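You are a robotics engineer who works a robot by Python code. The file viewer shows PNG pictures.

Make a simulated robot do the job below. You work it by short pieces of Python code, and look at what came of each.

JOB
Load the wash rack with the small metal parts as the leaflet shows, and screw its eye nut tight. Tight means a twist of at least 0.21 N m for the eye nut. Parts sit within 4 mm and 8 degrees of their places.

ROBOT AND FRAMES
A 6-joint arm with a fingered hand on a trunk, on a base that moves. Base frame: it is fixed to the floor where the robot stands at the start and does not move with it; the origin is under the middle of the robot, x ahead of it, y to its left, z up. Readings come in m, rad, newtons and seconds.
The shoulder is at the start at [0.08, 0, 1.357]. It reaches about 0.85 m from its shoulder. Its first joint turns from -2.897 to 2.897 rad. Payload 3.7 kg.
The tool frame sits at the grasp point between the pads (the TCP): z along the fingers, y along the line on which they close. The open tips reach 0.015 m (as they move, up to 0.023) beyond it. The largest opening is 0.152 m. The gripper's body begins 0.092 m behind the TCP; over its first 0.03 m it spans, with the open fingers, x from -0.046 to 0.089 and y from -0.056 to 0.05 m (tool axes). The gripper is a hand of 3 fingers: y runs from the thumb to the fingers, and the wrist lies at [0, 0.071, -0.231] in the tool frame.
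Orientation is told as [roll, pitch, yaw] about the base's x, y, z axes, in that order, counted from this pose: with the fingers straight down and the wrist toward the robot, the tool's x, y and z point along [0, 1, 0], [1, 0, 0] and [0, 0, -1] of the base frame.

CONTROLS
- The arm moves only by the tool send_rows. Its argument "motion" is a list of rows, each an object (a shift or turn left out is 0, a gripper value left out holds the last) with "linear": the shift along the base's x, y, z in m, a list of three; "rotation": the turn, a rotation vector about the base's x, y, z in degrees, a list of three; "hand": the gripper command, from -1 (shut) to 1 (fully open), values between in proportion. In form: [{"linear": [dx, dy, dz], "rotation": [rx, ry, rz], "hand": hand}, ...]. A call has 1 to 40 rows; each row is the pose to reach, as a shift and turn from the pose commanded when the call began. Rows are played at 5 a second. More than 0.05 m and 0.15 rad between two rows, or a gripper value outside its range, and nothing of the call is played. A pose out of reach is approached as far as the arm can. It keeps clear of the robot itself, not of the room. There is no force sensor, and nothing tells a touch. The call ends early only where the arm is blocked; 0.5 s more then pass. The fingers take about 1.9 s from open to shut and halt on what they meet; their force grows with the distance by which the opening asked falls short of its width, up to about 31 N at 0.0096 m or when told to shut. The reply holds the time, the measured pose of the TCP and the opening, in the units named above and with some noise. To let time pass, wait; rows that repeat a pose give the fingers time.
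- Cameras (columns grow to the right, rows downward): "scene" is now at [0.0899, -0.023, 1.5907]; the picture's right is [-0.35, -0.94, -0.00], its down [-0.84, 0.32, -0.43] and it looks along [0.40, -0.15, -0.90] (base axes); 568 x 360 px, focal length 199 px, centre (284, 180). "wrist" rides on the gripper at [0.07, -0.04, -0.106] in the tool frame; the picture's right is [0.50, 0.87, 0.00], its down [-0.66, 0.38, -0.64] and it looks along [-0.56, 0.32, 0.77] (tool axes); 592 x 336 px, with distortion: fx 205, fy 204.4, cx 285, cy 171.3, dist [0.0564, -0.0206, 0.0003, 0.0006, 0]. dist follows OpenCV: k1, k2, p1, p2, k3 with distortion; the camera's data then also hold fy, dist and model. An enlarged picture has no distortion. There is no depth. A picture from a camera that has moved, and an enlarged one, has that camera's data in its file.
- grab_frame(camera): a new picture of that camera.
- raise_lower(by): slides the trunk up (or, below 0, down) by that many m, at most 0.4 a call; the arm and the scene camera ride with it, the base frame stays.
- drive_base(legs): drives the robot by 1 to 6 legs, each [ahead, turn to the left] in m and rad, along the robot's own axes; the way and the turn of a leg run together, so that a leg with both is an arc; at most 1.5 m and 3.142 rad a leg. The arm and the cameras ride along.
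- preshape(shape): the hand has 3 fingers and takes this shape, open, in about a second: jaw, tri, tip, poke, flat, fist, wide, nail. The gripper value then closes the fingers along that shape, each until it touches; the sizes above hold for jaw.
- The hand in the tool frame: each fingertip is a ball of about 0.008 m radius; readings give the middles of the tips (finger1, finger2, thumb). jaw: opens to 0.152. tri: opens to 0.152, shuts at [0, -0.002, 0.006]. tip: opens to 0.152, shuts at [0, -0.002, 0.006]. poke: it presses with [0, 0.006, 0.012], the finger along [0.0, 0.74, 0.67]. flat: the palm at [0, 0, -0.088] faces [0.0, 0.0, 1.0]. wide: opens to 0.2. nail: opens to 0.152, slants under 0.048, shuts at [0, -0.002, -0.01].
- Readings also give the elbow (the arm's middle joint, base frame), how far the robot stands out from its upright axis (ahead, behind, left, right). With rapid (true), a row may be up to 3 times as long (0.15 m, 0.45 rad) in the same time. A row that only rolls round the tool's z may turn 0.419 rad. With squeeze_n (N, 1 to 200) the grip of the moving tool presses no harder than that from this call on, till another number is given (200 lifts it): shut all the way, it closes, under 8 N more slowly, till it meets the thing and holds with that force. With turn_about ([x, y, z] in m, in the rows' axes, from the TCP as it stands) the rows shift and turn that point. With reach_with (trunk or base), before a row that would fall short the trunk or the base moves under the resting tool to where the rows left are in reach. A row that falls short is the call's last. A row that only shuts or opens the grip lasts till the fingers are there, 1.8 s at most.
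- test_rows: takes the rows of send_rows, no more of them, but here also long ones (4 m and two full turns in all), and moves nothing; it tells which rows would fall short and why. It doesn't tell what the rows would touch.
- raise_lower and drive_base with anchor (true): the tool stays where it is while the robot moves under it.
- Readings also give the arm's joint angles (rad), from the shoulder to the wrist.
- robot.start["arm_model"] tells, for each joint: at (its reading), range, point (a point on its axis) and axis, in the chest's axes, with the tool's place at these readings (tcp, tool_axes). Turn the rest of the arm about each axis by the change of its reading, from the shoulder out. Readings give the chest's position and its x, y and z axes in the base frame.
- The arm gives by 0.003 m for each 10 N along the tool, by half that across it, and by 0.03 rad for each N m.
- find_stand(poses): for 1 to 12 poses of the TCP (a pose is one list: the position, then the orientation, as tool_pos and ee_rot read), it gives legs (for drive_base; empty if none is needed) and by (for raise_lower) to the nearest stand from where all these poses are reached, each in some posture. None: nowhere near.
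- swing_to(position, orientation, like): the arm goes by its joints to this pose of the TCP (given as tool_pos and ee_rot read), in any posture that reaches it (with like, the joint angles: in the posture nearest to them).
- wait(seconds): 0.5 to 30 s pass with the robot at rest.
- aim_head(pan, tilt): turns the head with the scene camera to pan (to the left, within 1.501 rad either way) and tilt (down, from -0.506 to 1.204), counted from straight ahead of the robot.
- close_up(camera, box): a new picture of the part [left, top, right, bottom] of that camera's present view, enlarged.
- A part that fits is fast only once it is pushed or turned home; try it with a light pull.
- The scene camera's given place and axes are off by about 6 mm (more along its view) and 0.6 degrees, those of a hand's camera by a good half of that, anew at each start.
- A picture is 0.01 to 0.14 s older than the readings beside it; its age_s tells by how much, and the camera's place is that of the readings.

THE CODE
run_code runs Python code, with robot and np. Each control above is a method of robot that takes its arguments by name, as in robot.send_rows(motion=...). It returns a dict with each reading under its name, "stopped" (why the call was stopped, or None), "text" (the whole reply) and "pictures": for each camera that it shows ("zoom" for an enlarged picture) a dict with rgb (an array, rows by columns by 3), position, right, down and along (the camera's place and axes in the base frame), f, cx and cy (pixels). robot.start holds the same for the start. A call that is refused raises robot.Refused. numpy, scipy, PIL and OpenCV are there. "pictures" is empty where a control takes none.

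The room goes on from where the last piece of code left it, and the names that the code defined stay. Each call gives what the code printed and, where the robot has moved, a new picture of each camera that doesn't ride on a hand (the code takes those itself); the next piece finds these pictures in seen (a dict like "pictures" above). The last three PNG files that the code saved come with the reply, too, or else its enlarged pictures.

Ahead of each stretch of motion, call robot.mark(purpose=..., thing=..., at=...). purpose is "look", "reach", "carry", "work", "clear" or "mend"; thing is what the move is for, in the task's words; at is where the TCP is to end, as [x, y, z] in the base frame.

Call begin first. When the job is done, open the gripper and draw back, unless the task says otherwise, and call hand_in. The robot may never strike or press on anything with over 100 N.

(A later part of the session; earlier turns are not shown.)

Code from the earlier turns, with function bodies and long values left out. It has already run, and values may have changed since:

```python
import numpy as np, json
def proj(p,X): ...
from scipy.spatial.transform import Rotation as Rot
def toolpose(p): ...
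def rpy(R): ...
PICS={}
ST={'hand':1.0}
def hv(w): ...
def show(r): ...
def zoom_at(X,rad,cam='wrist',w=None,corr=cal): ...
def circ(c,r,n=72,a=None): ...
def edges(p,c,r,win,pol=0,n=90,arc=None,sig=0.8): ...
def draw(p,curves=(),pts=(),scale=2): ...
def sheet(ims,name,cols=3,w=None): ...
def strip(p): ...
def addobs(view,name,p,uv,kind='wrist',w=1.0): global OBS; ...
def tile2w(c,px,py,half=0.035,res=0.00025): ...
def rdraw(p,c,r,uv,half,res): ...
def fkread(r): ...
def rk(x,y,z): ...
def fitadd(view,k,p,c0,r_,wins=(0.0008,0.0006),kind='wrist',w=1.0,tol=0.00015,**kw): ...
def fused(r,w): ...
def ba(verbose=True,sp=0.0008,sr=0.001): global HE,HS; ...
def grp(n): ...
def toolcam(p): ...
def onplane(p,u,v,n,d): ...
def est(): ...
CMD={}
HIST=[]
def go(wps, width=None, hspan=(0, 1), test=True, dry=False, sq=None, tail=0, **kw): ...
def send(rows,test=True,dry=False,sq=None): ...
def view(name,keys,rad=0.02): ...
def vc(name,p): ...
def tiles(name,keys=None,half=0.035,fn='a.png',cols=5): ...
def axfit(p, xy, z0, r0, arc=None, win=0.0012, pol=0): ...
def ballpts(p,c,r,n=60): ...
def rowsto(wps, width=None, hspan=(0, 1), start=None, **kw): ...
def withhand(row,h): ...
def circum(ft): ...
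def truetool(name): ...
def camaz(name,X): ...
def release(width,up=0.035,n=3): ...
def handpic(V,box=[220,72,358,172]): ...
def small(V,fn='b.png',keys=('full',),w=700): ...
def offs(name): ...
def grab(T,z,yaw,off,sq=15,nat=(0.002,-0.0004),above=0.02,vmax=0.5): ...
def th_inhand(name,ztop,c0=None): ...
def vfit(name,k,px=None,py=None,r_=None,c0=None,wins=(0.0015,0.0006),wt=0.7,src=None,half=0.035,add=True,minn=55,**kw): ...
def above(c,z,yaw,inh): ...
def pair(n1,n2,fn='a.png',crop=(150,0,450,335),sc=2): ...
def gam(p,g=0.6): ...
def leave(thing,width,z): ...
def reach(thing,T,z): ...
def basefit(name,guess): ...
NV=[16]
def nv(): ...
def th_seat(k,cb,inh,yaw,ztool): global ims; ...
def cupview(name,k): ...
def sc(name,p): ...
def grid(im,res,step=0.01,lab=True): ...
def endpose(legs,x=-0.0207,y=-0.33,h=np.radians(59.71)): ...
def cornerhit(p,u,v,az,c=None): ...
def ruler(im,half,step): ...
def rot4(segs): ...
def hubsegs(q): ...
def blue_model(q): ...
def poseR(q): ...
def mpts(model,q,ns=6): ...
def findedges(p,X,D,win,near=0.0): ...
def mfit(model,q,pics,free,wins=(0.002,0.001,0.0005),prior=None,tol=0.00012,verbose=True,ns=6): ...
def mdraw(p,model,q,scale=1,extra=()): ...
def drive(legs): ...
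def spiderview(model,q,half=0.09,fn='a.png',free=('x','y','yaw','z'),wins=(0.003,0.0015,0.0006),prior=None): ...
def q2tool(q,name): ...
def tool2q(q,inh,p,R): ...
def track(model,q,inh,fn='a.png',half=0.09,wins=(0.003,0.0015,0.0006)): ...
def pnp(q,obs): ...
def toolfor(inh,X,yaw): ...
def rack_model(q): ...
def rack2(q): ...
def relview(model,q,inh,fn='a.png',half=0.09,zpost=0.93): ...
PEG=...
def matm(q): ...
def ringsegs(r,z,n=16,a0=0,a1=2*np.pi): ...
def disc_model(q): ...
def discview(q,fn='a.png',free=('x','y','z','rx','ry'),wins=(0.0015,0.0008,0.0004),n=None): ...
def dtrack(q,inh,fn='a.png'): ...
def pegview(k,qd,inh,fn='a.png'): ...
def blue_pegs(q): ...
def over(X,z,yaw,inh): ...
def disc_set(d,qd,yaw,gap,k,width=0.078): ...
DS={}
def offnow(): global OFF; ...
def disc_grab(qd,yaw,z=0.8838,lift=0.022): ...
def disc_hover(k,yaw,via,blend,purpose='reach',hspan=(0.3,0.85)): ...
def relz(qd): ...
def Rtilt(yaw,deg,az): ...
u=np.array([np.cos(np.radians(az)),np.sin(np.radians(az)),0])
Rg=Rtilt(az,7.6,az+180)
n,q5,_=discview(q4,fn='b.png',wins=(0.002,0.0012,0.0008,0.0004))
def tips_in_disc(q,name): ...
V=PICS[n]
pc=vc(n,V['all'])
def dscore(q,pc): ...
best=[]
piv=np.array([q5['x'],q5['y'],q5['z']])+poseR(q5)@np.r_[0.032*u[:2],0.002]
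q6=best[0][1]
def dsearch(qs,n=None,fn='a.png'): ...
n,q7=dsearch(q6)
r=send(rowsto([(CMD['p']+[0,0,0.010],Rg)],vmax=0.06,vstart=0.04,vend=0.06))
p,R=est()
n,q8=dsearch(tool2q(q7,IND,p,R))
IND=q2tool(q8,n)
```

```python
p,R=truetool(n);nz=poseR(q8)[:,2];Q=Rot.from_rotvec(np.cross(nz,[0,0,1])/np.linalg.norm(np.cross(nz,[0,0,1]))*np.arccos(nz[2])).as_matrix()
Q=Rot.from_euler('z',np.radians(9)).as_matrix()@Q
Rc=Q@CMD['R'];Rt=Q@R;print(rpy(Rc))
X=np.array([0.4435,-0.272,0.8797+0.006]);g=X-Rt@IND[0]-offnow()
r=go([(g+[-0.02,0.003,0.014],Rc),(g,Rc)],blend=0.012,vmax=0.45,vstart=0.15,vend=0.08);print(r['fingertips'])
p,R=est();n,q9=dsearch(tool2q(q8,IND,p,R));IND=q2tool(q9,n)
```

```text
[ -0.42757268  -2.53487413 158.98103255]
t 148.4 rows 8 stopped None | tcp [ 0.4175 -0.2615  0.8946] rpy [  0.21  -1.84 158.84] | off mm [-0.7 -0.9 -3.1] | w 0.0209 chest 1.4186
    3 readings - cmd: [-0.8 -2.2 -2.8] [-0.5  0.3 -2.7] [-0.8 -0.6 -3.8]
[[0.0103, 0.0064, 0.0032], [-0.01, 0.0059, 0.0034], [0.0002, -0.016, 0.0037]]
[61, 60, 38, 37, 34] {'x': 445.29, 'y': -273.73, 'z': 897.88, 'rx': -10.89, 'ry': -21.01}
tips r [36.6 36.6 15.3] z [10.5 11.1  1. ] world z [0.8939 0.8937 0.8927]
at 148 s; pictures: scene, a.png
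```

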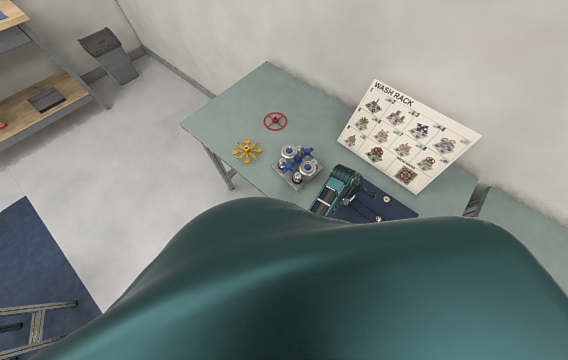

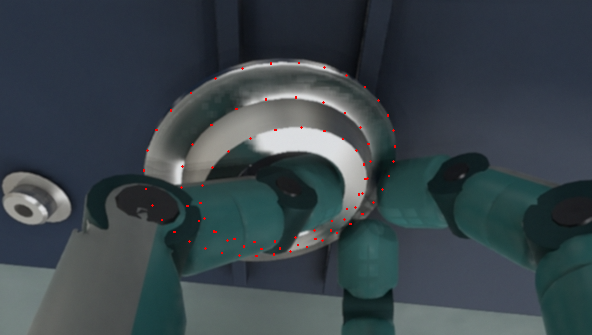

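```python
p,R=truetool(n);nz=poseR(q9)[:,2];ax=np.cross(nz,[0,0,1]);ax/=np.linalg.norm(ax)
Q=Rot.from_rotvec(ax*np.radians(14)).as_matrix();Rc=Q@CMD['R'];Rt=Q@R
qq=tool2q(q9,IND,p,Rt);rim=circ([0,0,0.0007],0.035,72)@poseR(qq).T+[qq['x'],qq['y'],qq['z']]
dx=0.4428-qq['x'];rim[:,0]+=dx
m=np.abs(rim[:,0]-0.4245)<0.003;dz=0.8806-rim[m,2].min()
ft=(np.array(ST['last']['fingertips'])-[0,0,0.0023])@Rt.T+p+[dx,0,dz];print(dx,dz,ft.round(4),rpy(Rc))
g=CMD['p']+[dx,0,dz]
r=go([(g,Rc)],vmax=0.4,vstart=0.25,vend=0.2);print(r['fingertips'])
p,R=est();n,q10=dsearch(tool2q(q9,IND,p,R));IND=q2tool(q10,n)
```

```text
-0.0023991140790342036 -0.005239643681830719 [[ 0.4054 -0.2688  0.89  ]
 [ 0.4131 -0.25    0.8902]
 [ 0.429  -0.267   0.8837]] [ -2.24111879 -16.42073853 159.28189156]
t 150.1 rows 6 stopped None | tcp [ 0.4168 -0.262   0.8915] rpy [ -1.75 -15.9  159.19] | off mm [ 1.  -1.4 -0.9] | w 0.0187 chest 1.42
    3 readings - cmd: [ 1.7 -2.2 -1.9] [ 0.3 -0.7 -0.5] [ 1.  -1.2 -0.4]
[[0.0094, 0.0047, 0.0027], [-0.0088, 0.0045, 0.0029], [-0.0001, -0.0155, 0.0053]]
[81, 55, 53, 44, 44] {'x': 444.92, 'y': -274.43, 'z': 889.04, 'rx': -2.9, 'ry': -8.17}
tips r [35.4 35.8 17.2] z [ 8.5  8.6 -2.1] world z [0.8922 0.8925 0.8844]
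at 150 s; pictures: scene, a.png
```

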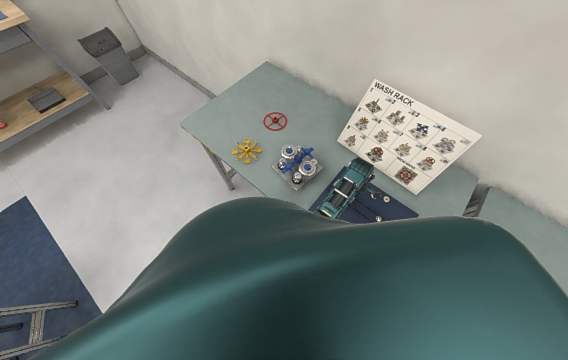

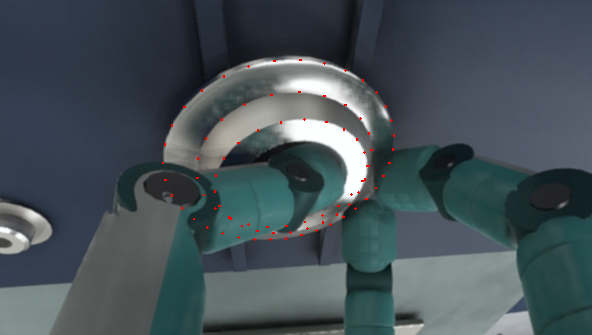

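```python
robot.mark(purpose='clear',thing='disc',at=[0.443,-0.274,0.912])
ax_=ax.copy();rows=[]
for w_,t,dz in ((0.022,0,0),(0.026,0,0),(0.030,-2,0.001),(0.033,-5,0.0025),(0.033,-8,0.005)):
    rows.append({'linear':[0,0,dz],'rotation':[float(x) for x in ax_*t],'hand':hv(w_)})
r=send(rows);print(r['fingertips'])
qq=dict(q10);qq.update(z=0.8797,rx=0,ry=0);n,q11=dsearch(qq)
```

```text
t 152.0 rows 5 stopped None | tcp [ 0.4162 -0.2624  0.896 ] rpy [ -0.86  -7.67 158.92] | off mm [ 0.5 -1.8 -1.4] | w 0.0326 chest 1.4202
    3 readings - cmd: [ 0.8 -2.8 -1.8] [ 0.  -1.3 -1.9] [ 0.6 -1.2 -0.6]
[[0.0204, 0.0116, 0.0061], [-0.0208, 0.0123, 0.0057], [0.0005, -0.0248, 0.0061]]
[96, 24] {'x': 440.86, 'y': -273.68, 'z': 879.4, 'rx': 0.21, 'ry': -0.35}
tips r [43.2 45.5  3.2] z [14.4 15.3  9.6] world z [0.8935 0.8946 0.889 ]
at 152 s; pictures: scene, a.png
```

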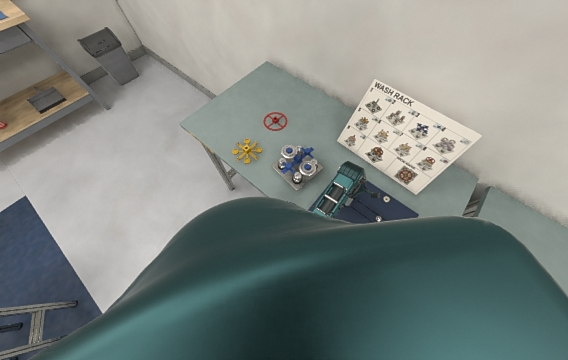

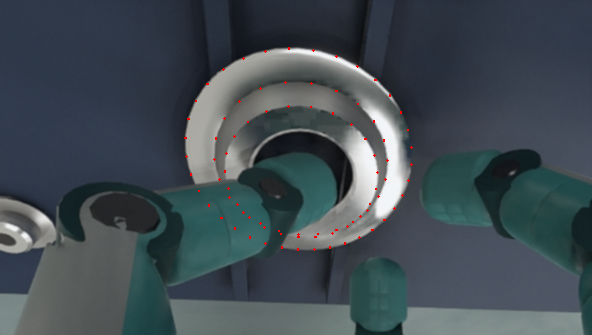

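```python
CMD['R']=Rot.from_rotvec(np.radians([0.35,0.5,0.0])).as_matrix()@CMD['R']
robot.mark(purpose='reach',thing='disc',at=[float(q11['x']),float(q11['y']),0.884])
g=np.array([q11['x'],q11['y'],0.9])-offnow();a=CMD['p'].copy()
r=go([(a+[0.002,0,0.022],Rtilt(156,-3,339)),(g+[0,0,0.018],150),(g+[0,0,0.004],150)],blend=[0.008,0.008],width=0.084,hspan=(0.3,0.85),vmax=0.3,vstart=0.15,vend=0.1)
n,qd,_=discview(q11,fn='b.png',wins=(0.003,0.0015,0.0008,0.0004))
def disc_grab(qd,yaw):
    g=np.array([qd['x'],qd['y'],0.8815])-offnow()
    rows=rowsto([(g+[0,0,0.012],yaw),(g,yaw)],blend=0.006,vmax=0.22,vend=0.05);rows.append(withhand(rows[-1],-1))
    r=send(rows,sq=10);print(r['fingertips'],circum(r['fingertips']))
    n,q2,_=discview(qd,wins=(0.003,0.0015,0.0008,0.0004));inh=q2tool(q2,n);print(inh[0]*1000)
    return q2,inh,circum(r['fingertips'])[1]
def disc_lift(k,qd,inh,yaw):
    robot.mark(purpose='carry',thing='disc',at=[float(PEG[k][0]),float(PEG[k][1]),0.945])
    r=send(rowsto([(CMD['p']+[0,0,0.022],yaw)],vmax=0.18,vstart=0.08,vend=0.18));print(r['fingertips'],circum(r['fingertips']))
    return dtrack(qd,inh)
qd,IND,rr=disc_grab(qd,150)
if 0.0385<rr<0.0425: n,qd,IND=disc_lift('W',qd,IND,150)
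```

```text
t 154.0 rows 8 stopped None | tcp [ 0.4418 -0.2735  0.9042] rpy [  0.58   0.87 149.9 ] | off mm [ 0.7 -0.9 -1.3] | w 0.0832 chest 1.4202
    3 readings - cmd: [ 1.6 -2.6 -1.2] [-0.1  0.5 -1.4] [ 0.5 -0.5 -1.1]
{'x': 439.74, 'y': -272.49, 'z': 879.63, 'rx': 0.06, 'ry': -0.16} inl 137 / 158
t 156.3 rows 5 stopped None | tcp [ 0.4409 -0.2718  0.8843] rpy [  0.3    0.81 149.94] | off mm [ 0.9 -0.3  1.3] | w 0.065 chest 1.4202
    3 readings - cmd: [ 1.1 -1.8  2. ] [1.  0.6 0.6] [0.5 0.1 1.4]
[[0.0362, 0.0205, 0.0058], [-0.0397, 0.0226, 0.0061], [0.0004, -0.0383, 0.0063]] (array([-0.00224638,  0.00360953]), np.float64(0.04199299824734766))
{'x': 439.34, 'y': -274.48, 'z': 881.33, 'rx': -1.44, 'ry': 4.7} inl 53 / 96
[3.05815646 0.07859178 3.00449111]
t 157.6 rows 4 stopped None | tcp [ 0.4407 -0.2724  0.9033] rpy [  0.56   0.89 149.9 ] | off mm [ 0.7 -0.9 -1.7] | w 0.0611 chest 1.4202
    3 readings - cmd: [-0.  -1.4 -0.9] [ 1.7 -0.3 -3.1] [ 0.5 -0.9 -1.2]
[[0.0328, 0.0192, 0.0053], [-0.0377, 0.0229, 0.006], [-0.0002, -0.0348, 0.0056]] (array([-0.00333439,  0.00419879]), np.float64(0.039124548578251525))
{'x': 438.04, 'y': -275.58, 'z': 901.0, 'rx': -1.19, 'ry': 3.52} inl 51 / 95
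  in tool [4.1  0.76 2.3 ] axis [-0.039 -0.058 -0.998]
at 158 s; pictures: scene, b.png, a.png
```

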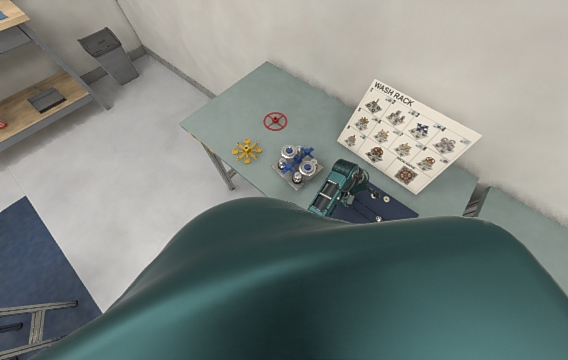

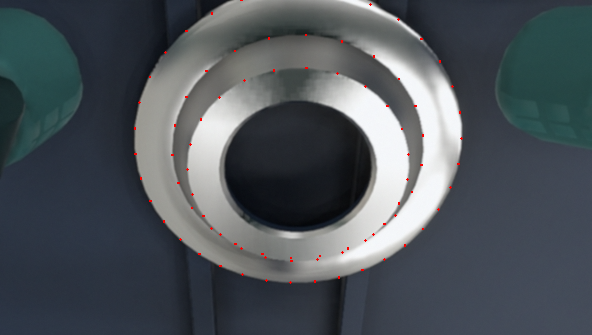

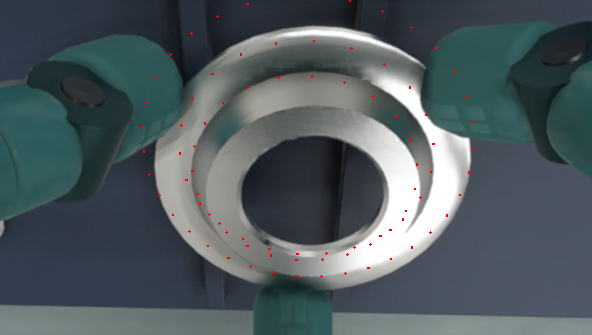

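```python
E=[Rot.from_matrix(toolpose(h['w'])[1]@h['cR'].T).as_rotvec() for h in HIST[-3:]];print(np.degrees(E).round(2))
e=np.mean(E,0);CMD['R']=Rot.from_rotvec(e).as_matrix()@CMD['R']
def dtrack(q,inh,fn='a.png'):
    p,R=est();cc=circum(ST['last']['fingertips'])[0]
    i0=(np.array([cc[0]+0.0004,cc[1],0.0043]),R.T@np.eye(3)) if inh is None else inh
    n,q2,im=discview(tool2q(q,i0,p,R),fn=fn,wins=(0.002,0.0012,0.0008,0.0004));i2=q2tool(q2,n);print('  in tool',(i2[0]*1000).round(2),'axis',i2[1][:,2].round(3));return n,q2,i2
n,qd,IND=dtrack(qd,None)
```

```text
[[-0.89 -0.5  -0.15]
 [-0.6  -0.6  -0.09]
 [-0.8  -0.52 -0.07]]
{'x': 436.54, 'y': -268.55, 'z': 899.08, 'rx': -0.76, 'ry': -0.13} inl 125 / 138
  in tool [-1.25  5.62  4.09] axis [-0.001 -0.007 -1.   ]
at 158 s; pictures: a.png
```

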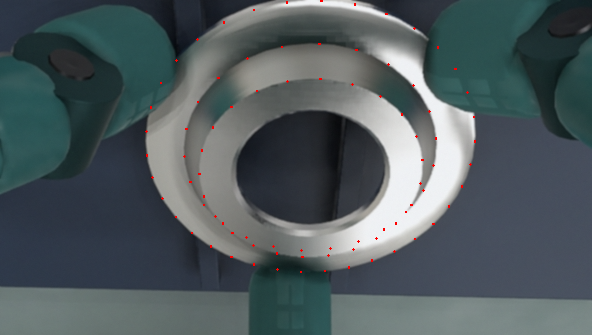

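```python
robot.mark(purpose='carry',thing='disc',at=[float(PEG['E'][0]+0.005),float(PEG['E'][1]),0.942])
a=CMD['p'].copy();offnow();h=over(PEG['E'],0.9545,171,IND[0])
r=go([(a+[0.01,0.03,0.065],156),(h+[0.006,-0.02,0.014],171),(h,171)],blend=[0.04,0.015],vend=0.08,vstart=0.2,vmax=0.8)
if r: n,qd,IND,d=pegview('E',qd,IND)
```

```text
t 160.3 rows 11 stopped None | tcp [ 0.494  -0.0429  0.9591] rpy [1.0000e-02 2.8000e-01 1.7079e+02] | off mm [ 1.  -1.7 -1. ] | w 0.0612 chest 1.4202
    3 readings - cmd: [ 1.2 -3.2 -1.2] [ 0.9 -1.1 -1.4] [ 0.9 -0.7 -0.3]
{'x': 488.69, 'y': -41.24, 'z': 954.98, 'rx': 0.34, 'ry': 0.45} inl 116 / 137
  in tool [-0.77  5.56  4.11] axis [ 0.005 -0.014 -1.   ]
{'x': 430.93, 'y': -30.27} inl 91 / 290
peg-disc mm [-2.32  2.38  0.  ] disc bottom over seat 22.5
at 160 s; pictures: scene, a.png
```

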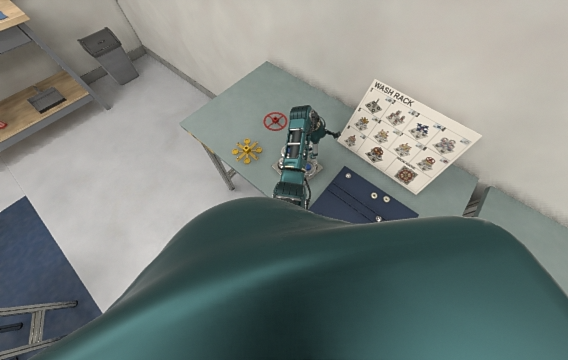

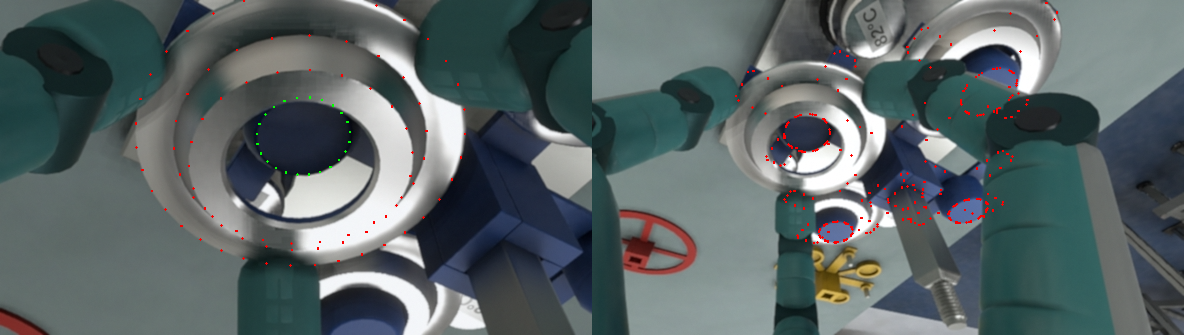

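```python
DS['E']=disc_set(d,qd,171,0.0062,'E',width=0.076)
small(PICS['V%d'%NV[0]],'b.png',w=592)
```

```text
t 161.8 rows 5 stopped None | tcp [ 0.4921 -0.0401  0.9431] rpy [-3.0000e-02  2.9000e-01  1.7077e+02] | off mm [ 0.9 -0.8 -0.2] | w 0.0607 chest 1.4202
    3 readings - cmd: [ 1.9 -1.3 -0.2] [ 0.4 -1.  -0.4] [0.4 0.  0. ]
t 163.0 rows 1 stopped None | tcp [ 0.4922 -0.0408  0.9433] rpy [-2.0000e-02  2.9000e-01  1.7075e+02] | off mm [ 1.1 -1.5 -0. ] | w 0.077 chest 1.4202
    3 readings - cmd: [ 1.9 -1.7  0.2] [ 0.4 -1.5 -0.3] [ 0.8 -1.1  0. ]
{'x': 487.42, 'y': -38.78, 'z': 931.97, 'rx': -0.2, 'ry': -0.15} inl 127 / 149
disc-peg mm [ 0.   1.3 -0.5]
at 163 s; pictures: scene, a.png, b.png
```

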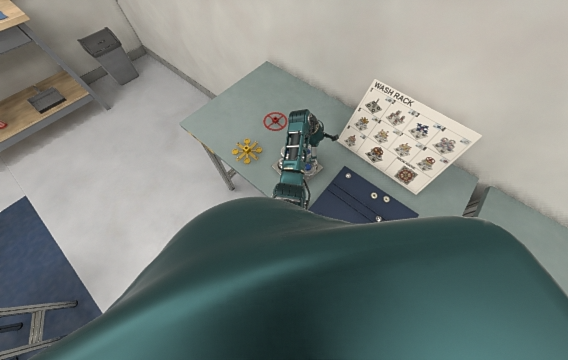

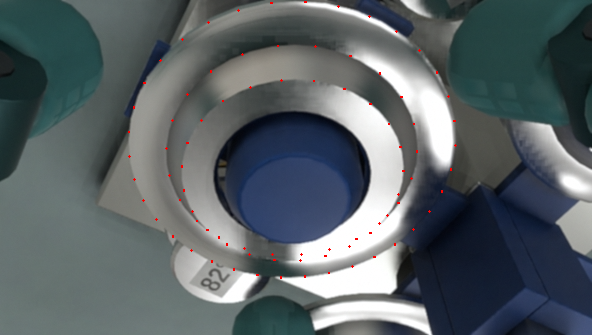

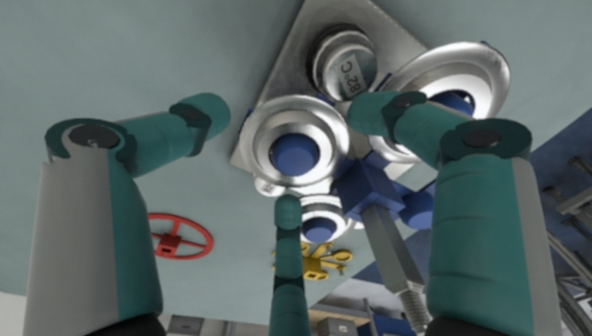

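```python
a=CMD['p'].copy();offnow()
for yw in (116,120,124):
    print(yw,end=' ');go([(a+[0,0,0.1],171),([0.37,-0.1,1.04],160),([0.36,-0.08,0.972],yw+4),([0.373,-0.025,0.962],yw),([0.373,-0.025,0.94],yw)],dry=True)
qd=disc_hover('d3',90,[(a+[0,0,0.035],171),([0.50,-0.14,0.98],168)],[0.02,0.04])
```

```text
116 14 rows; TEST: would fall short: row 12 (row 12: joint 5 at its end (1 is at the shoulder); short by 0.019 m and 0.052 rad; another posture of the arm reaches the last pose; with reach_with the robot looks for a place from which the rows are in reach)
fingertips at the last pose, as now bent (base frame): [[0.328, -0.022, 0.933], [0.401, 0.015, 0.932], [0.393, -0.067, 0.933]]
120 13 rows; TEST: every row is in reach
fingertips at the last pose, as now bent (base frame): [[0.328, -0.025, 0.933], [0.398, 0.017, 0.932], [0.396, -0.066, 0.933]]
124 13 rows; TEST: every row is in reach
fingertips at the last pose, as now bent (base frame): [[0.328, -0.029, 0.933], [0.395, 0.019, 0.932], [0.399, -0.064, 0.933]]
t 166.9 rows 17 stopped None | tcp [ 0.4379 -0.5012  0.9117] rpy [2.000e-02 3.100e-01 8.998e+01] | off mm [-0.2 -1.8 -1.8] | w 0.0823 chest 1.4202
    3 readings - cmd: [-0.4 -1.7 -1.5] [ 0.9 -1.7 -2. ] [-1.  -2.  -1.9]
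{'x': 437.65, 'y': -500.03, 'z': 879.82, 'rx': -0.0, 'ry': -0.06} inl 147 / 160
moved mm [-0.1  0.4]
at 167 s; pictures: scene, a.png
```

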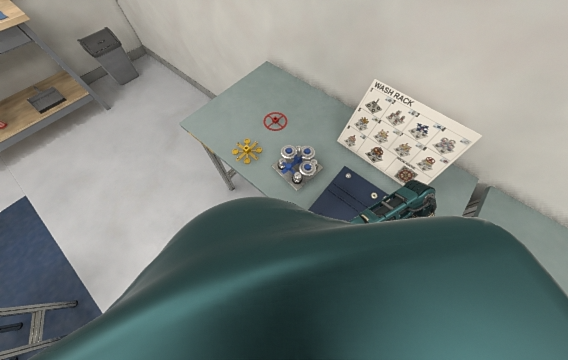

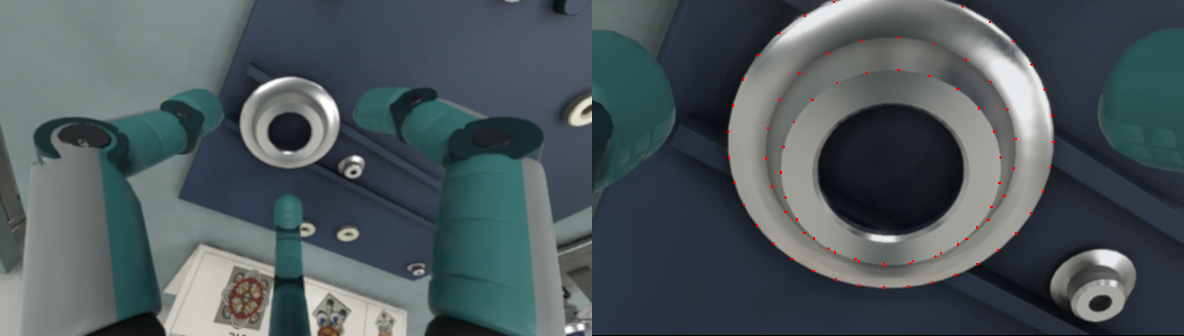

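```python
OFF0=np.array([0.0003,-0.0012,-0.0010])
g=np.array([qd['x']-0.004,qd['y']+0.0015,0.8822])-offnow()
rows=rowsto([(g+[0,0,0.012],90),(g,90)],blend=0.006,vmax=0.22,vend=0.05);rows.append(withhand(rows[-1],-1))
r=send(rows,sq=10);print(r['fingertips'],circum(r['fingertips']))
n,qd,IND=dtrack(qd,None,fn='b.png')
if 0.0385<circum(r['fingertips'])[1]<0.0428:
    robot.mark(purpose='carry',thing='disc',at=[float(PEG['W'][0]-0.004),float(PEG['W'][1]-0.002),0.944])
    r=send(rowsto([(CMD['p']+[0,0,0.022],90)],vmax=0.18,vstart=0.08,vend=0.18));print(r['fingertips'],circum(r['fingertips']))
    n,qd,IND=dtrack(qd,None)
```

```text
t 169.3 rows 5 stopped None | tcp [ 0.4337 -0.498   0.8836] rpy [-0.25  0.19 90.05] | off mm [ 0.4 -0.6  0.2] | w 0.0656 chest 1.4192
    3 readings - cmd: [ 0.4 -0.5  0.5] [ 0.  -1.3  0.4] [ 0.7 -0.1 -0.5]
[[0.036, 0.021, 0.0062], [-0.0379, 0.0212, 0.0052], [0.0006, -0.0387, 0.0061]] (array([-0.00100008,  0.00259427]), np.float64(0.041325259050915684))
{'x': 435.44, 'y': -495.79, 'z': 879.2, 'rx': -0.09, 'ry': -0.05} inl 140 / 158
  in tool [-1.69  2.2   4.35] axis [-0.004 -0.002 -1.   ]
t 170.5 rows 4 stopped None | tcp [ 0.4344 -0.4973  0.9042] rpy [1.000e-02 3.300e-01 9.008e+01] | off mm [ 1.  -0.  -1.2] | w 0.0642 chest 1.4202
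    3 readings - cmd: [ 1.5 -1.  -1.2] [ 1.   0.3 -1.5] [ 0.5  0.6 -0.9]
[[0.0337, 0.0192, 0.0054], [-0.0368, 0.0213, 0.0069], [0.0006, -0.0378, 0.0054]] (array([-0.00209728,  0.00187693]), np.float64(0.03976850745041264))
{'x': 436.06, 'y': -494.9, 'z': 900.42, 'rx': 0.17, 'ry': 0.31} inl 133 / 151
  in tool [-1.69  2.45  3.79] axis [-0.005 -0.009 -1.   ]
at 171 s; pictures: scene, b.png, a.png
```

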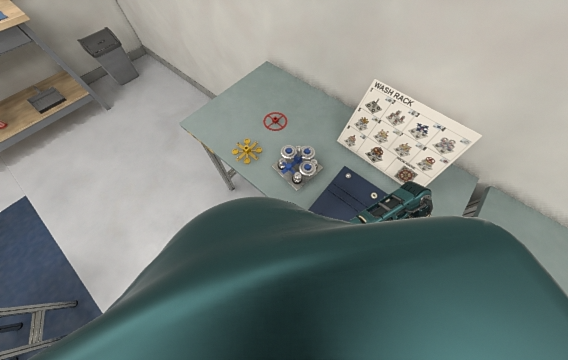

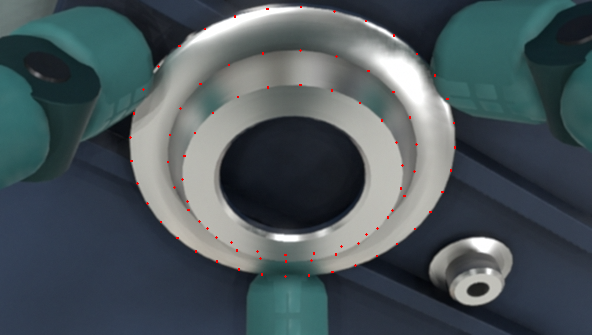

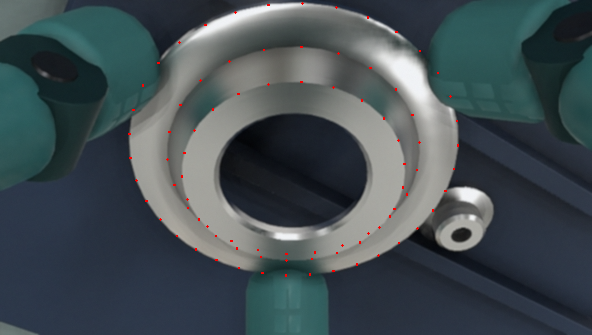

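```python
a=CMD['p'].copy();offnow();h=over(PEG['W'],0.9555,120,IND[0])
r=go([(a+[-0.01,0.03,0.065],97),(h+[-0.015,-0.06,0.016],124),(h+[-0.004,-0.008,0.008],120),(h,120)],blend=[0.04,0.03,0.008],vend=0.08,vstart=0.2,vmax=0.8)
if r: n,qd,IND,d=pegview('W',qd,IND)
```

```text
t 174.6 rows 18 stopped None | tcp [ 0.375  -0.0258  0.9594] rpy [  0.36   0.31 120.15] | off mm [-1.  -1.  -1.1] | w 0.0637 chest 1.4202
    3 readings - cmd: [-1.5 -1.9 -0.7] [-0.4 -1.3 -1.3] [-1.   0.1 -1.2]
{'x': 375.42, 'y': -22.66, 'z': 955.4, 'rx': -0.41, 'ry': 0.71} inl 119 / 143
  in tool [-1.96  2.48  4.  ] axis [-0.008 -0.006 -1.   ]
{'x': 431.25, 'y': -30.22} inl 51 / 286
peg-disc mm [0.4  1.02 0.  ] disc bottom over seat 22.9
at 175 s; pictures: scene, a.png
```

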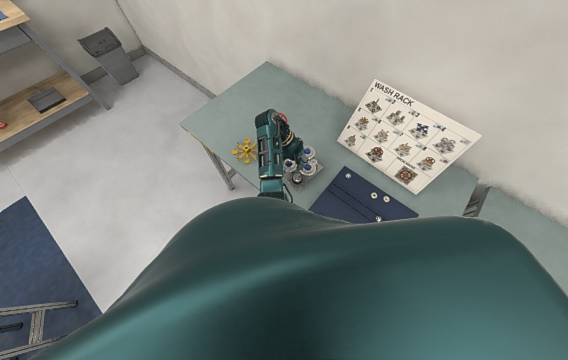

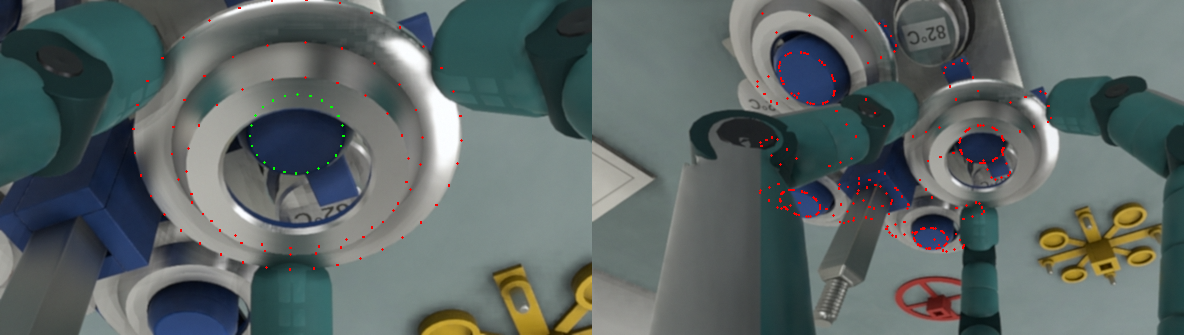

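```python
import inspect
robot.mark(purpose='carry',thing='disc',at=[0.3763,-0.0239,0.946])
DS['W']=disc_set(d,qd,120,0.0095,'W',width=0.075)
V=PICS['V%d'%NV[0]];small(V,keys=('full','all'))
```

```text
t 175.9 rows 4 stopped None | tcp [ 0.3754 -0.0249  0.945 ] rpy [  0.34   0.26 120.15] | off mm [-0.8 -1.  -1.6] | w 0.0638 chest 1.4202
    3 readings - cmd: [-1.5 -1.1 -1.6] [-0.5 -1.4 -1.8] [-0.6 -0.5 -1.4]
t 177.1 rows 1 stopped None | tcp [ 0.3752 -0.0246  0.9454] rpy [  0.33   0.27 120.16] | off mm [-1.  -0.7 -1.2] | w 0.0733 chest 1.4202
    3 readings - cmd: [-1.5 -0.8 -1.1] [-0.5 -1.2 -1.3] [-1.1 -0.3 -1.3]
{'x': 375.69, 'y': -23.95, 'z': 931.46, 'rx': 0.04, 'ry': 0.01} inl 130 / 157
disc-peg mm [-0.8 -1.  -1. ]
at 177 s; pictures: scene, a.png, b.png
```

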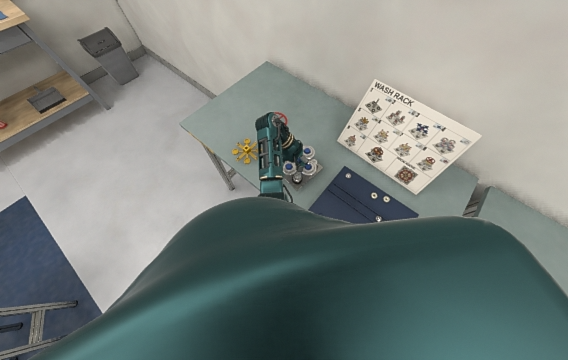

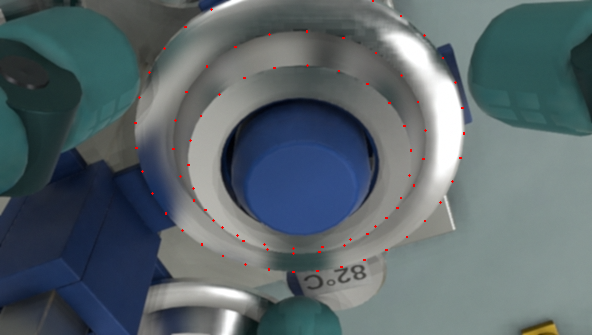

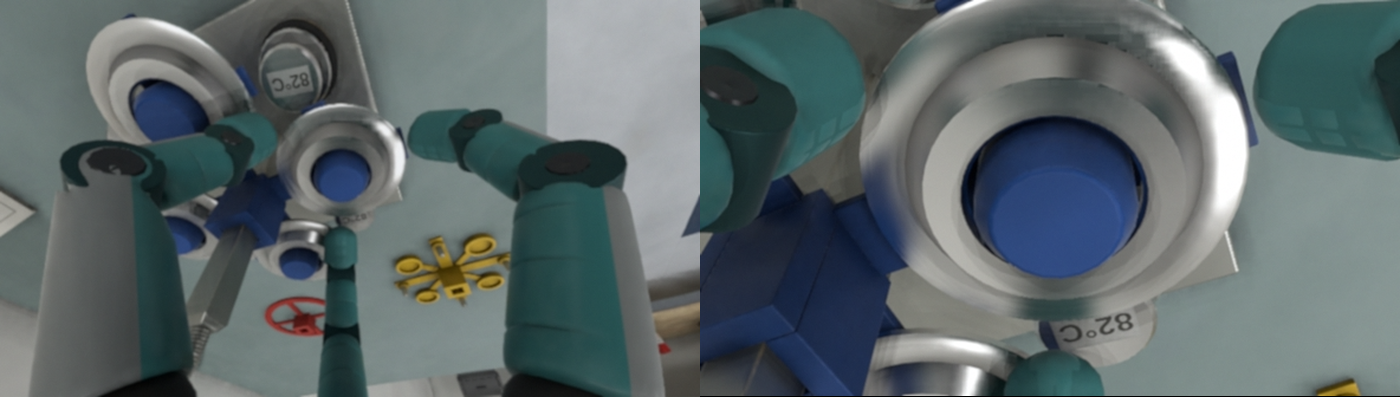

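```python
n='V%d'%NV[0];V=PICS[n]
V['yel']=zoom_at([0.353,0.209,0.875],0.085,w=V['full'])
V['red']=zoom_at([0.58,0.22,0.875],0.085,w=V['full'])
sheet([V['yel']['rgb'],V['red']['rgb'],PICS['V26']['yel']['rgb'],PICS['V2']['yel']['rgb']],'a.png',cols=2)
z1=robot.close_up(camera='scene',box=[340,110,435,170])['pictures']['zoom']
z2=robot.close_up(camera='scene',box=[380,130,475,190])['pictures']['zoom']
sheet([z1['rgb'],z2['rgb']],'b.png',cols=2,w=900)
import os;print([f for f in os.listdir('.') if f.endswith('png')])
```

```text
['tray.png', 'leaf.png', 'a.png', 'c.png', 'left.png', 'b.png']
at 177 s; pictures: a.png, b.png
```

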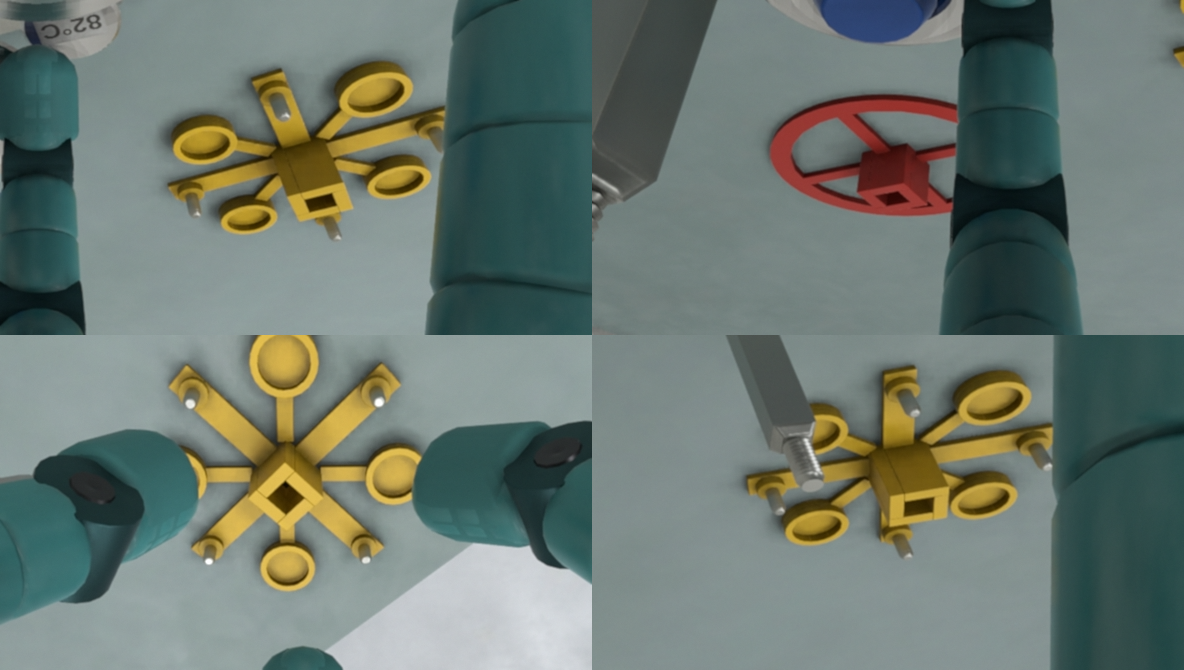

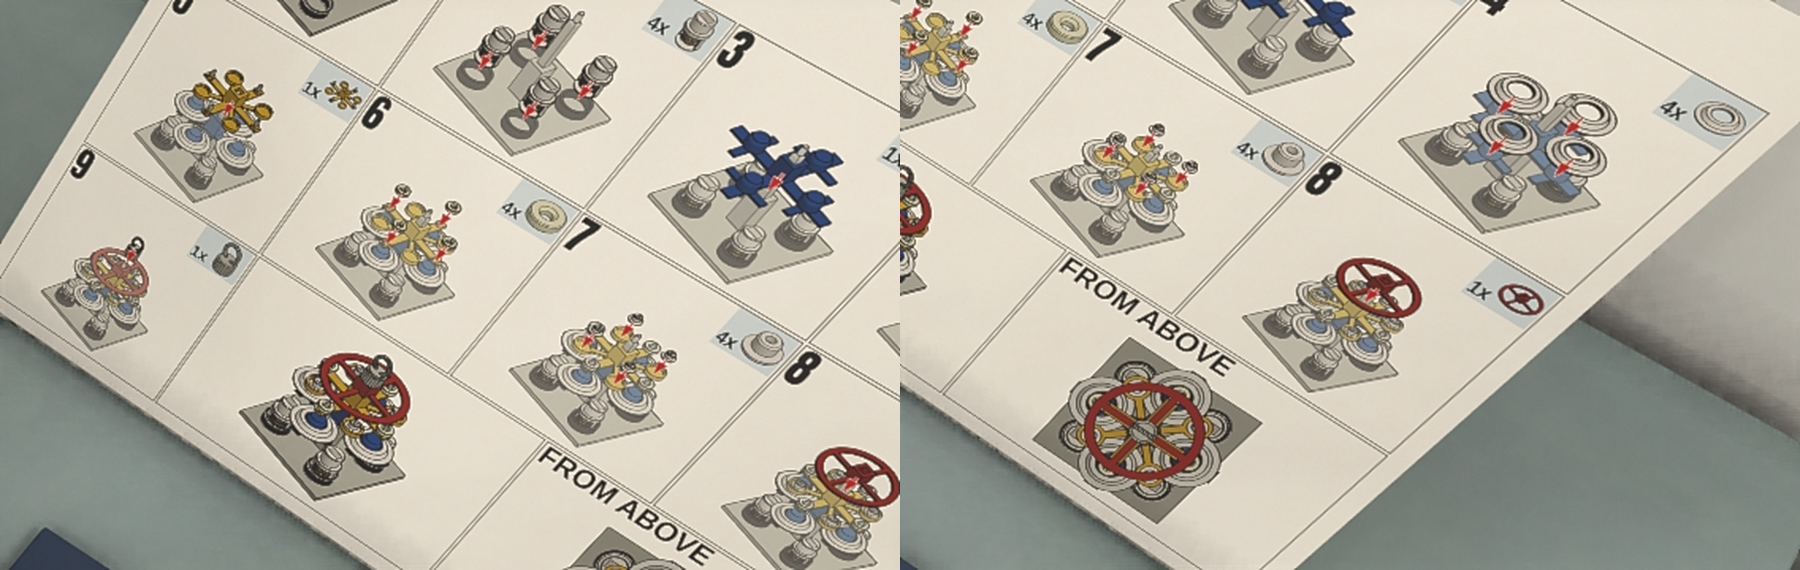

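```python
YV=n
def shift(segs,c): return [(np.array(a)+c,np.array(b)+c) for a,b in segs]
def yel_model(q):
    t,w,L=q['t'],q['w'],q['L']
    s=hubsegs(q)
    for sg in (1,-1): s+=[((.022,sg*w,t),(.048,sg*w,t))]
    s+=[((L,-w*.8,t),(L,w*.8,t))]
    c=np.array([1,1,0])*q['rc']/np.sqrt(2)
    s+=shift(ringsegs(q['ro'],q['hc'],8,np.pi/4+np.pi/8,np.pi/4+np.pi/8+2*np.pi),c)+shift(ringsegs(q['ri'],q['hc'],8),c)
    return rot4(s)
QY=dict(x=0.353,y=0.209,z=0.8648,yaw=np.radians(-1.3),a=0.0128,b=0.0066,H=0.029,t=0.003,w=0.007,L=0.071,rc=0.052,ro=0.0155,ri=0.012,hc=0.007)
yp=[vc(YV,PICS[YV]['yel']),vc('V26',PICS['V26']['yel']),vc('V2',PICS['V2']['yel'])]
sheet([mdraw(p,yel_model,QY,scale=1) for p in yp],'a.png',cols=2,w=900)
```

```text
at 177 s; pictures: a.png
```

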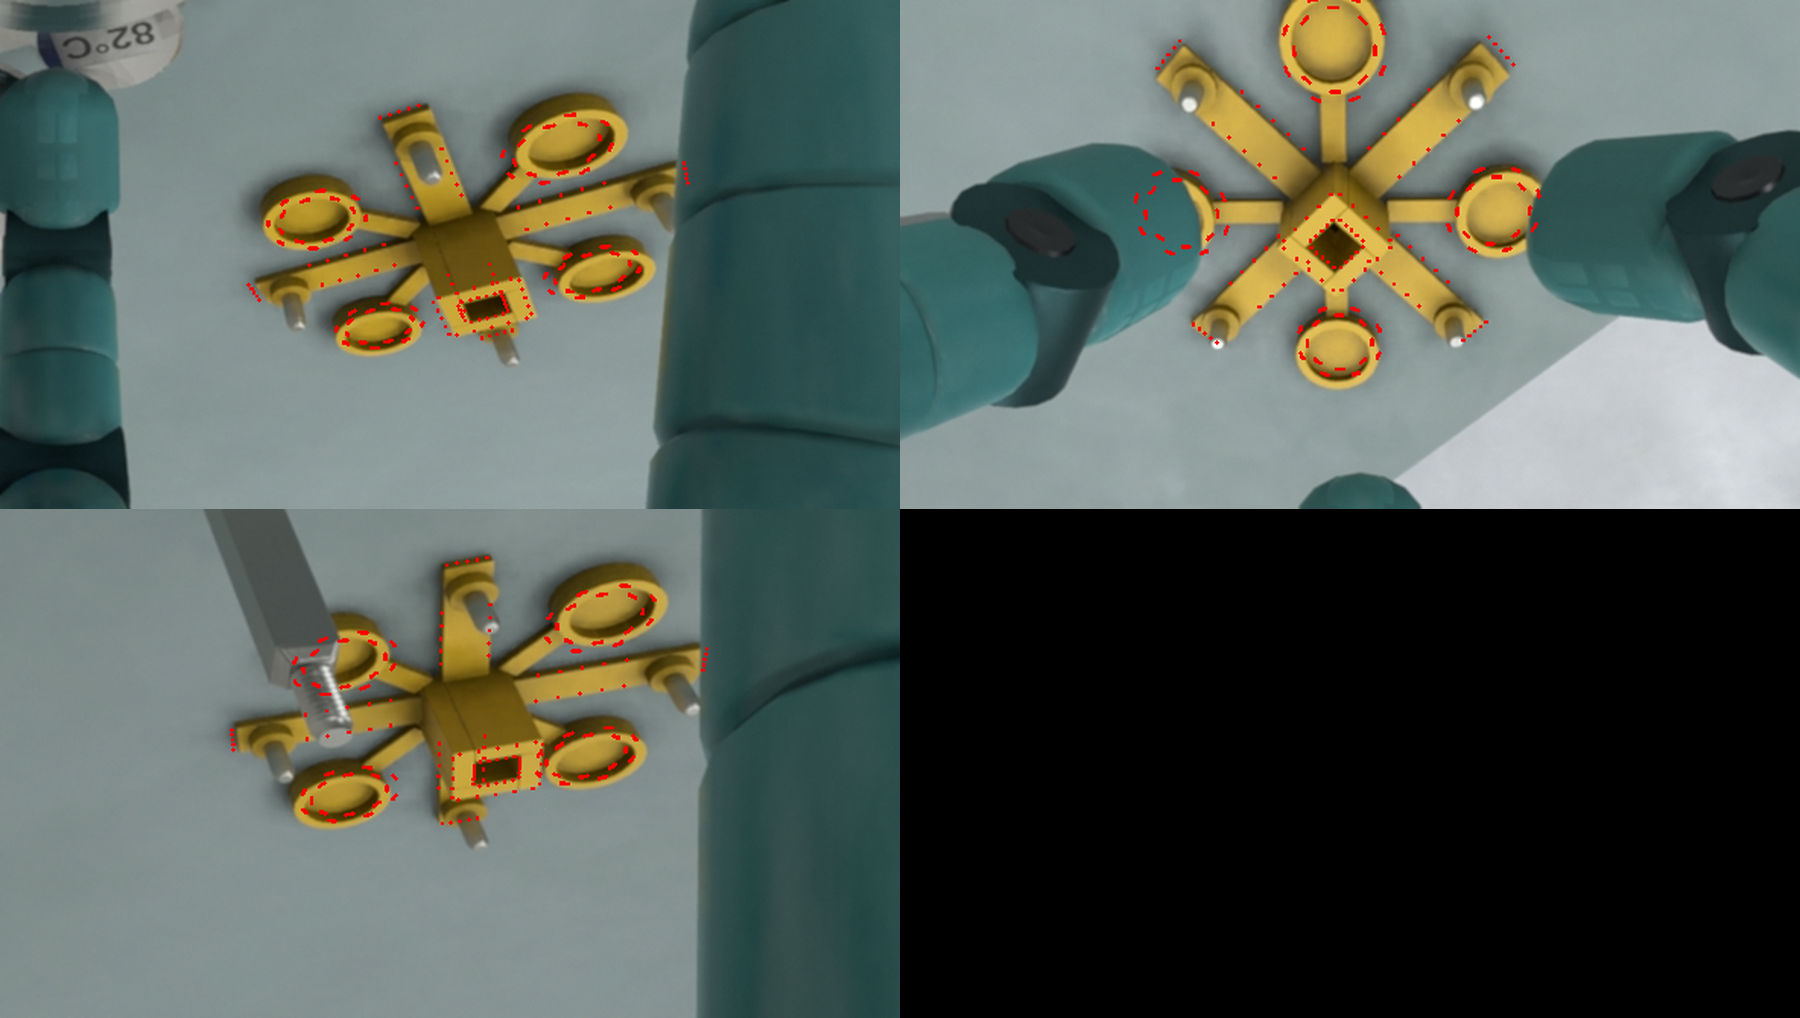

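```python
QY.update(rc=0.054,L=0.069,ro=0.015,ri=0.0115)
q1=mfit(yel_model,QY,[yp[1]],['x','y','yaw','rc','L','ro','ri','w','hc','H'],wins=(0.002,0.001,0.0006),ns=3,prior={'H':(0.029,0.002),'hc':(0.007,0.001)})
qs=[mfit(yel_model,q1,[p],['x','y','yaw'],wins=(0.003,0.0015,0.0008),ns=3) for p in yp]
sheet([mdraw(p,yel_model,q,scale=1) for p,q in zip(yp,qs)],'a.png',cols=2,w=900)
print(ST['last']['text'])
```

```text
{'x': 352.43, 'y': 210.84, 'yaw': -1.41, 'rc': 54.79, 'L': 69.93, 'ro': 15.65, 'ri': 12.2, 'w': 6.92, 'hc': 2.8, 'H': 28.05} inl 100 / 213
{'x': 351.88, 'y': 211.37, 'yaw': -1.44} inl 66 / 237
{'x': 352.43, 'y': 210.84, 'yaw': -1.4} inl 105 / 213
{'x': 352.69, 'y': 211.8, 'yaw': -1.84} inl 65 / 224
time_s: 177.1
tool_pos: [0.3758, -0.0251, 0.9453]
ee_rot: [0.006, 0.006, 2.096]
gripper_width: 0.0733
shape: jaw
fingertips: [[0.0376, 0.0225, 0.0054], [-0.0402, 0.0228, 0.006], [-0.0004, -0.0433, 0.0063]]
joint angles: [0.283, 0.459, 0.0, 1.419, -0.745, -1.951, -1.614]
elbow: [0.1486, -0.1388, 1.1288]
joints allow a turn about the tool's z of: [0.0, -1.396]
trunk travel left (down, up): [-0.78, 0.06]
robot x, y, heading: [-0.0258, -0.3308, 1.028]
stands out: [0.562, 0.268, 0.304, 0.304]
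chest position: [-0.025, -0.3308, 1.4202]
chest axes: [[0.5143, 0.8576, 0.0], [-0.8576, 0.5143, 0.0], [0.0, 0.0, 1.0]]
head pan, tilt: [-0.363, 1.122]
at 177 s; pictures: a.png
```

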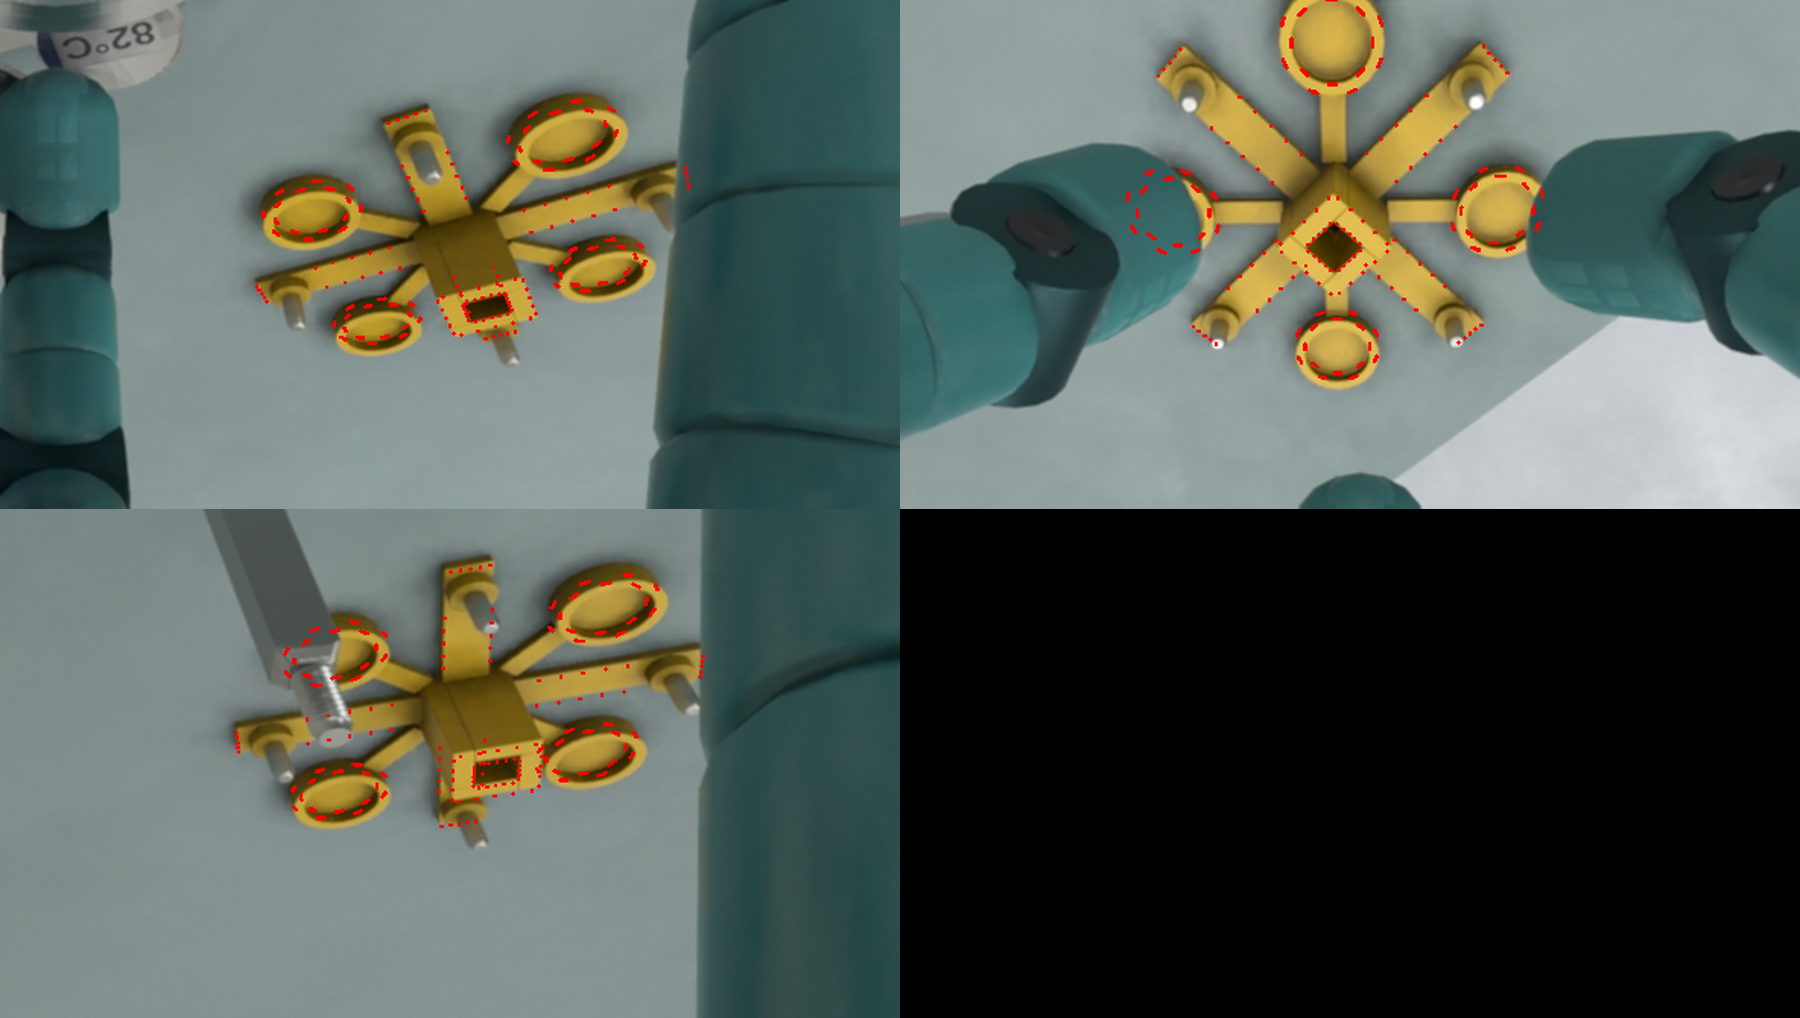

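```python
QY=dict(qs[1]);QY.update(hc=0.0075,H=0.029)
offnow()
yaw=178.6
for z in (0.93,0.90,0.884):
    T=over([QY['x'],QY['y']],z,yaw,np.array([0,0.010,0]))
    print(z,T)
    go([((0.371,-0.021,0.985),120),((0.338,0.04,1.0),135),(T+[0,-0.01,0.03],yaw),(T,yaw)],width=0.04,dry=True,blend=0.03)
```

```text
0.93 [0.36212455 0.21179862 0.9312    ]
11 rows; TEST: would fall short: row 2, 3 (row 2: joint 5 at its end (1 is at the shoulder); short by 0.017 m and 0.017 rad; another posture of the arm reaches the last pose; with reach_with the robot looks for a place from which the rows are in reach)
fingertips at the last pose, as now bent (base frame): [[0.34, 0.173, 0.925], [0.341, 0.251, 0.924], [0.407, 0.21, 0.924]]
0.9 [0.36212455 0.21179862 0.9012    ]
12 rows; TEST: would fall short: row 2, 3, 11, 12 (row 2: joint 5 at its end (1 is at the shoulder); short by 0.014 m and 0.017 rad; the last pose is in reach with the trunk moved by -0.05 m; with reach_with the robot looks for a place from which the rows are in reach)
fingertips at the last pose, as now bent (base frame): [[0.34, 0.173, 0.895], [0.341, 0.251, 0.894], [0.407, 0.21, 0.894]]
0.884 [0.36212455 0.21179862 0.8852    ]
12 rows; TEST: would fall short: row 2, 3, 11, 12 (row 2: joint 5 at its end (1 is at the shoulder); short by 0.014 m and 0.017 rad; the last pose is in reach with the trunk moved by -0.05 m; with reach_with the robot looks for a place from which the rows are in reach)
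fingertips at the last pose, as now bent (base frame): [[0.34, 0.173, 0.879], [0.341, 0.251, 0.878], [0.407, 0.21, 0.878]]
at 177 s; pictures: scene
```

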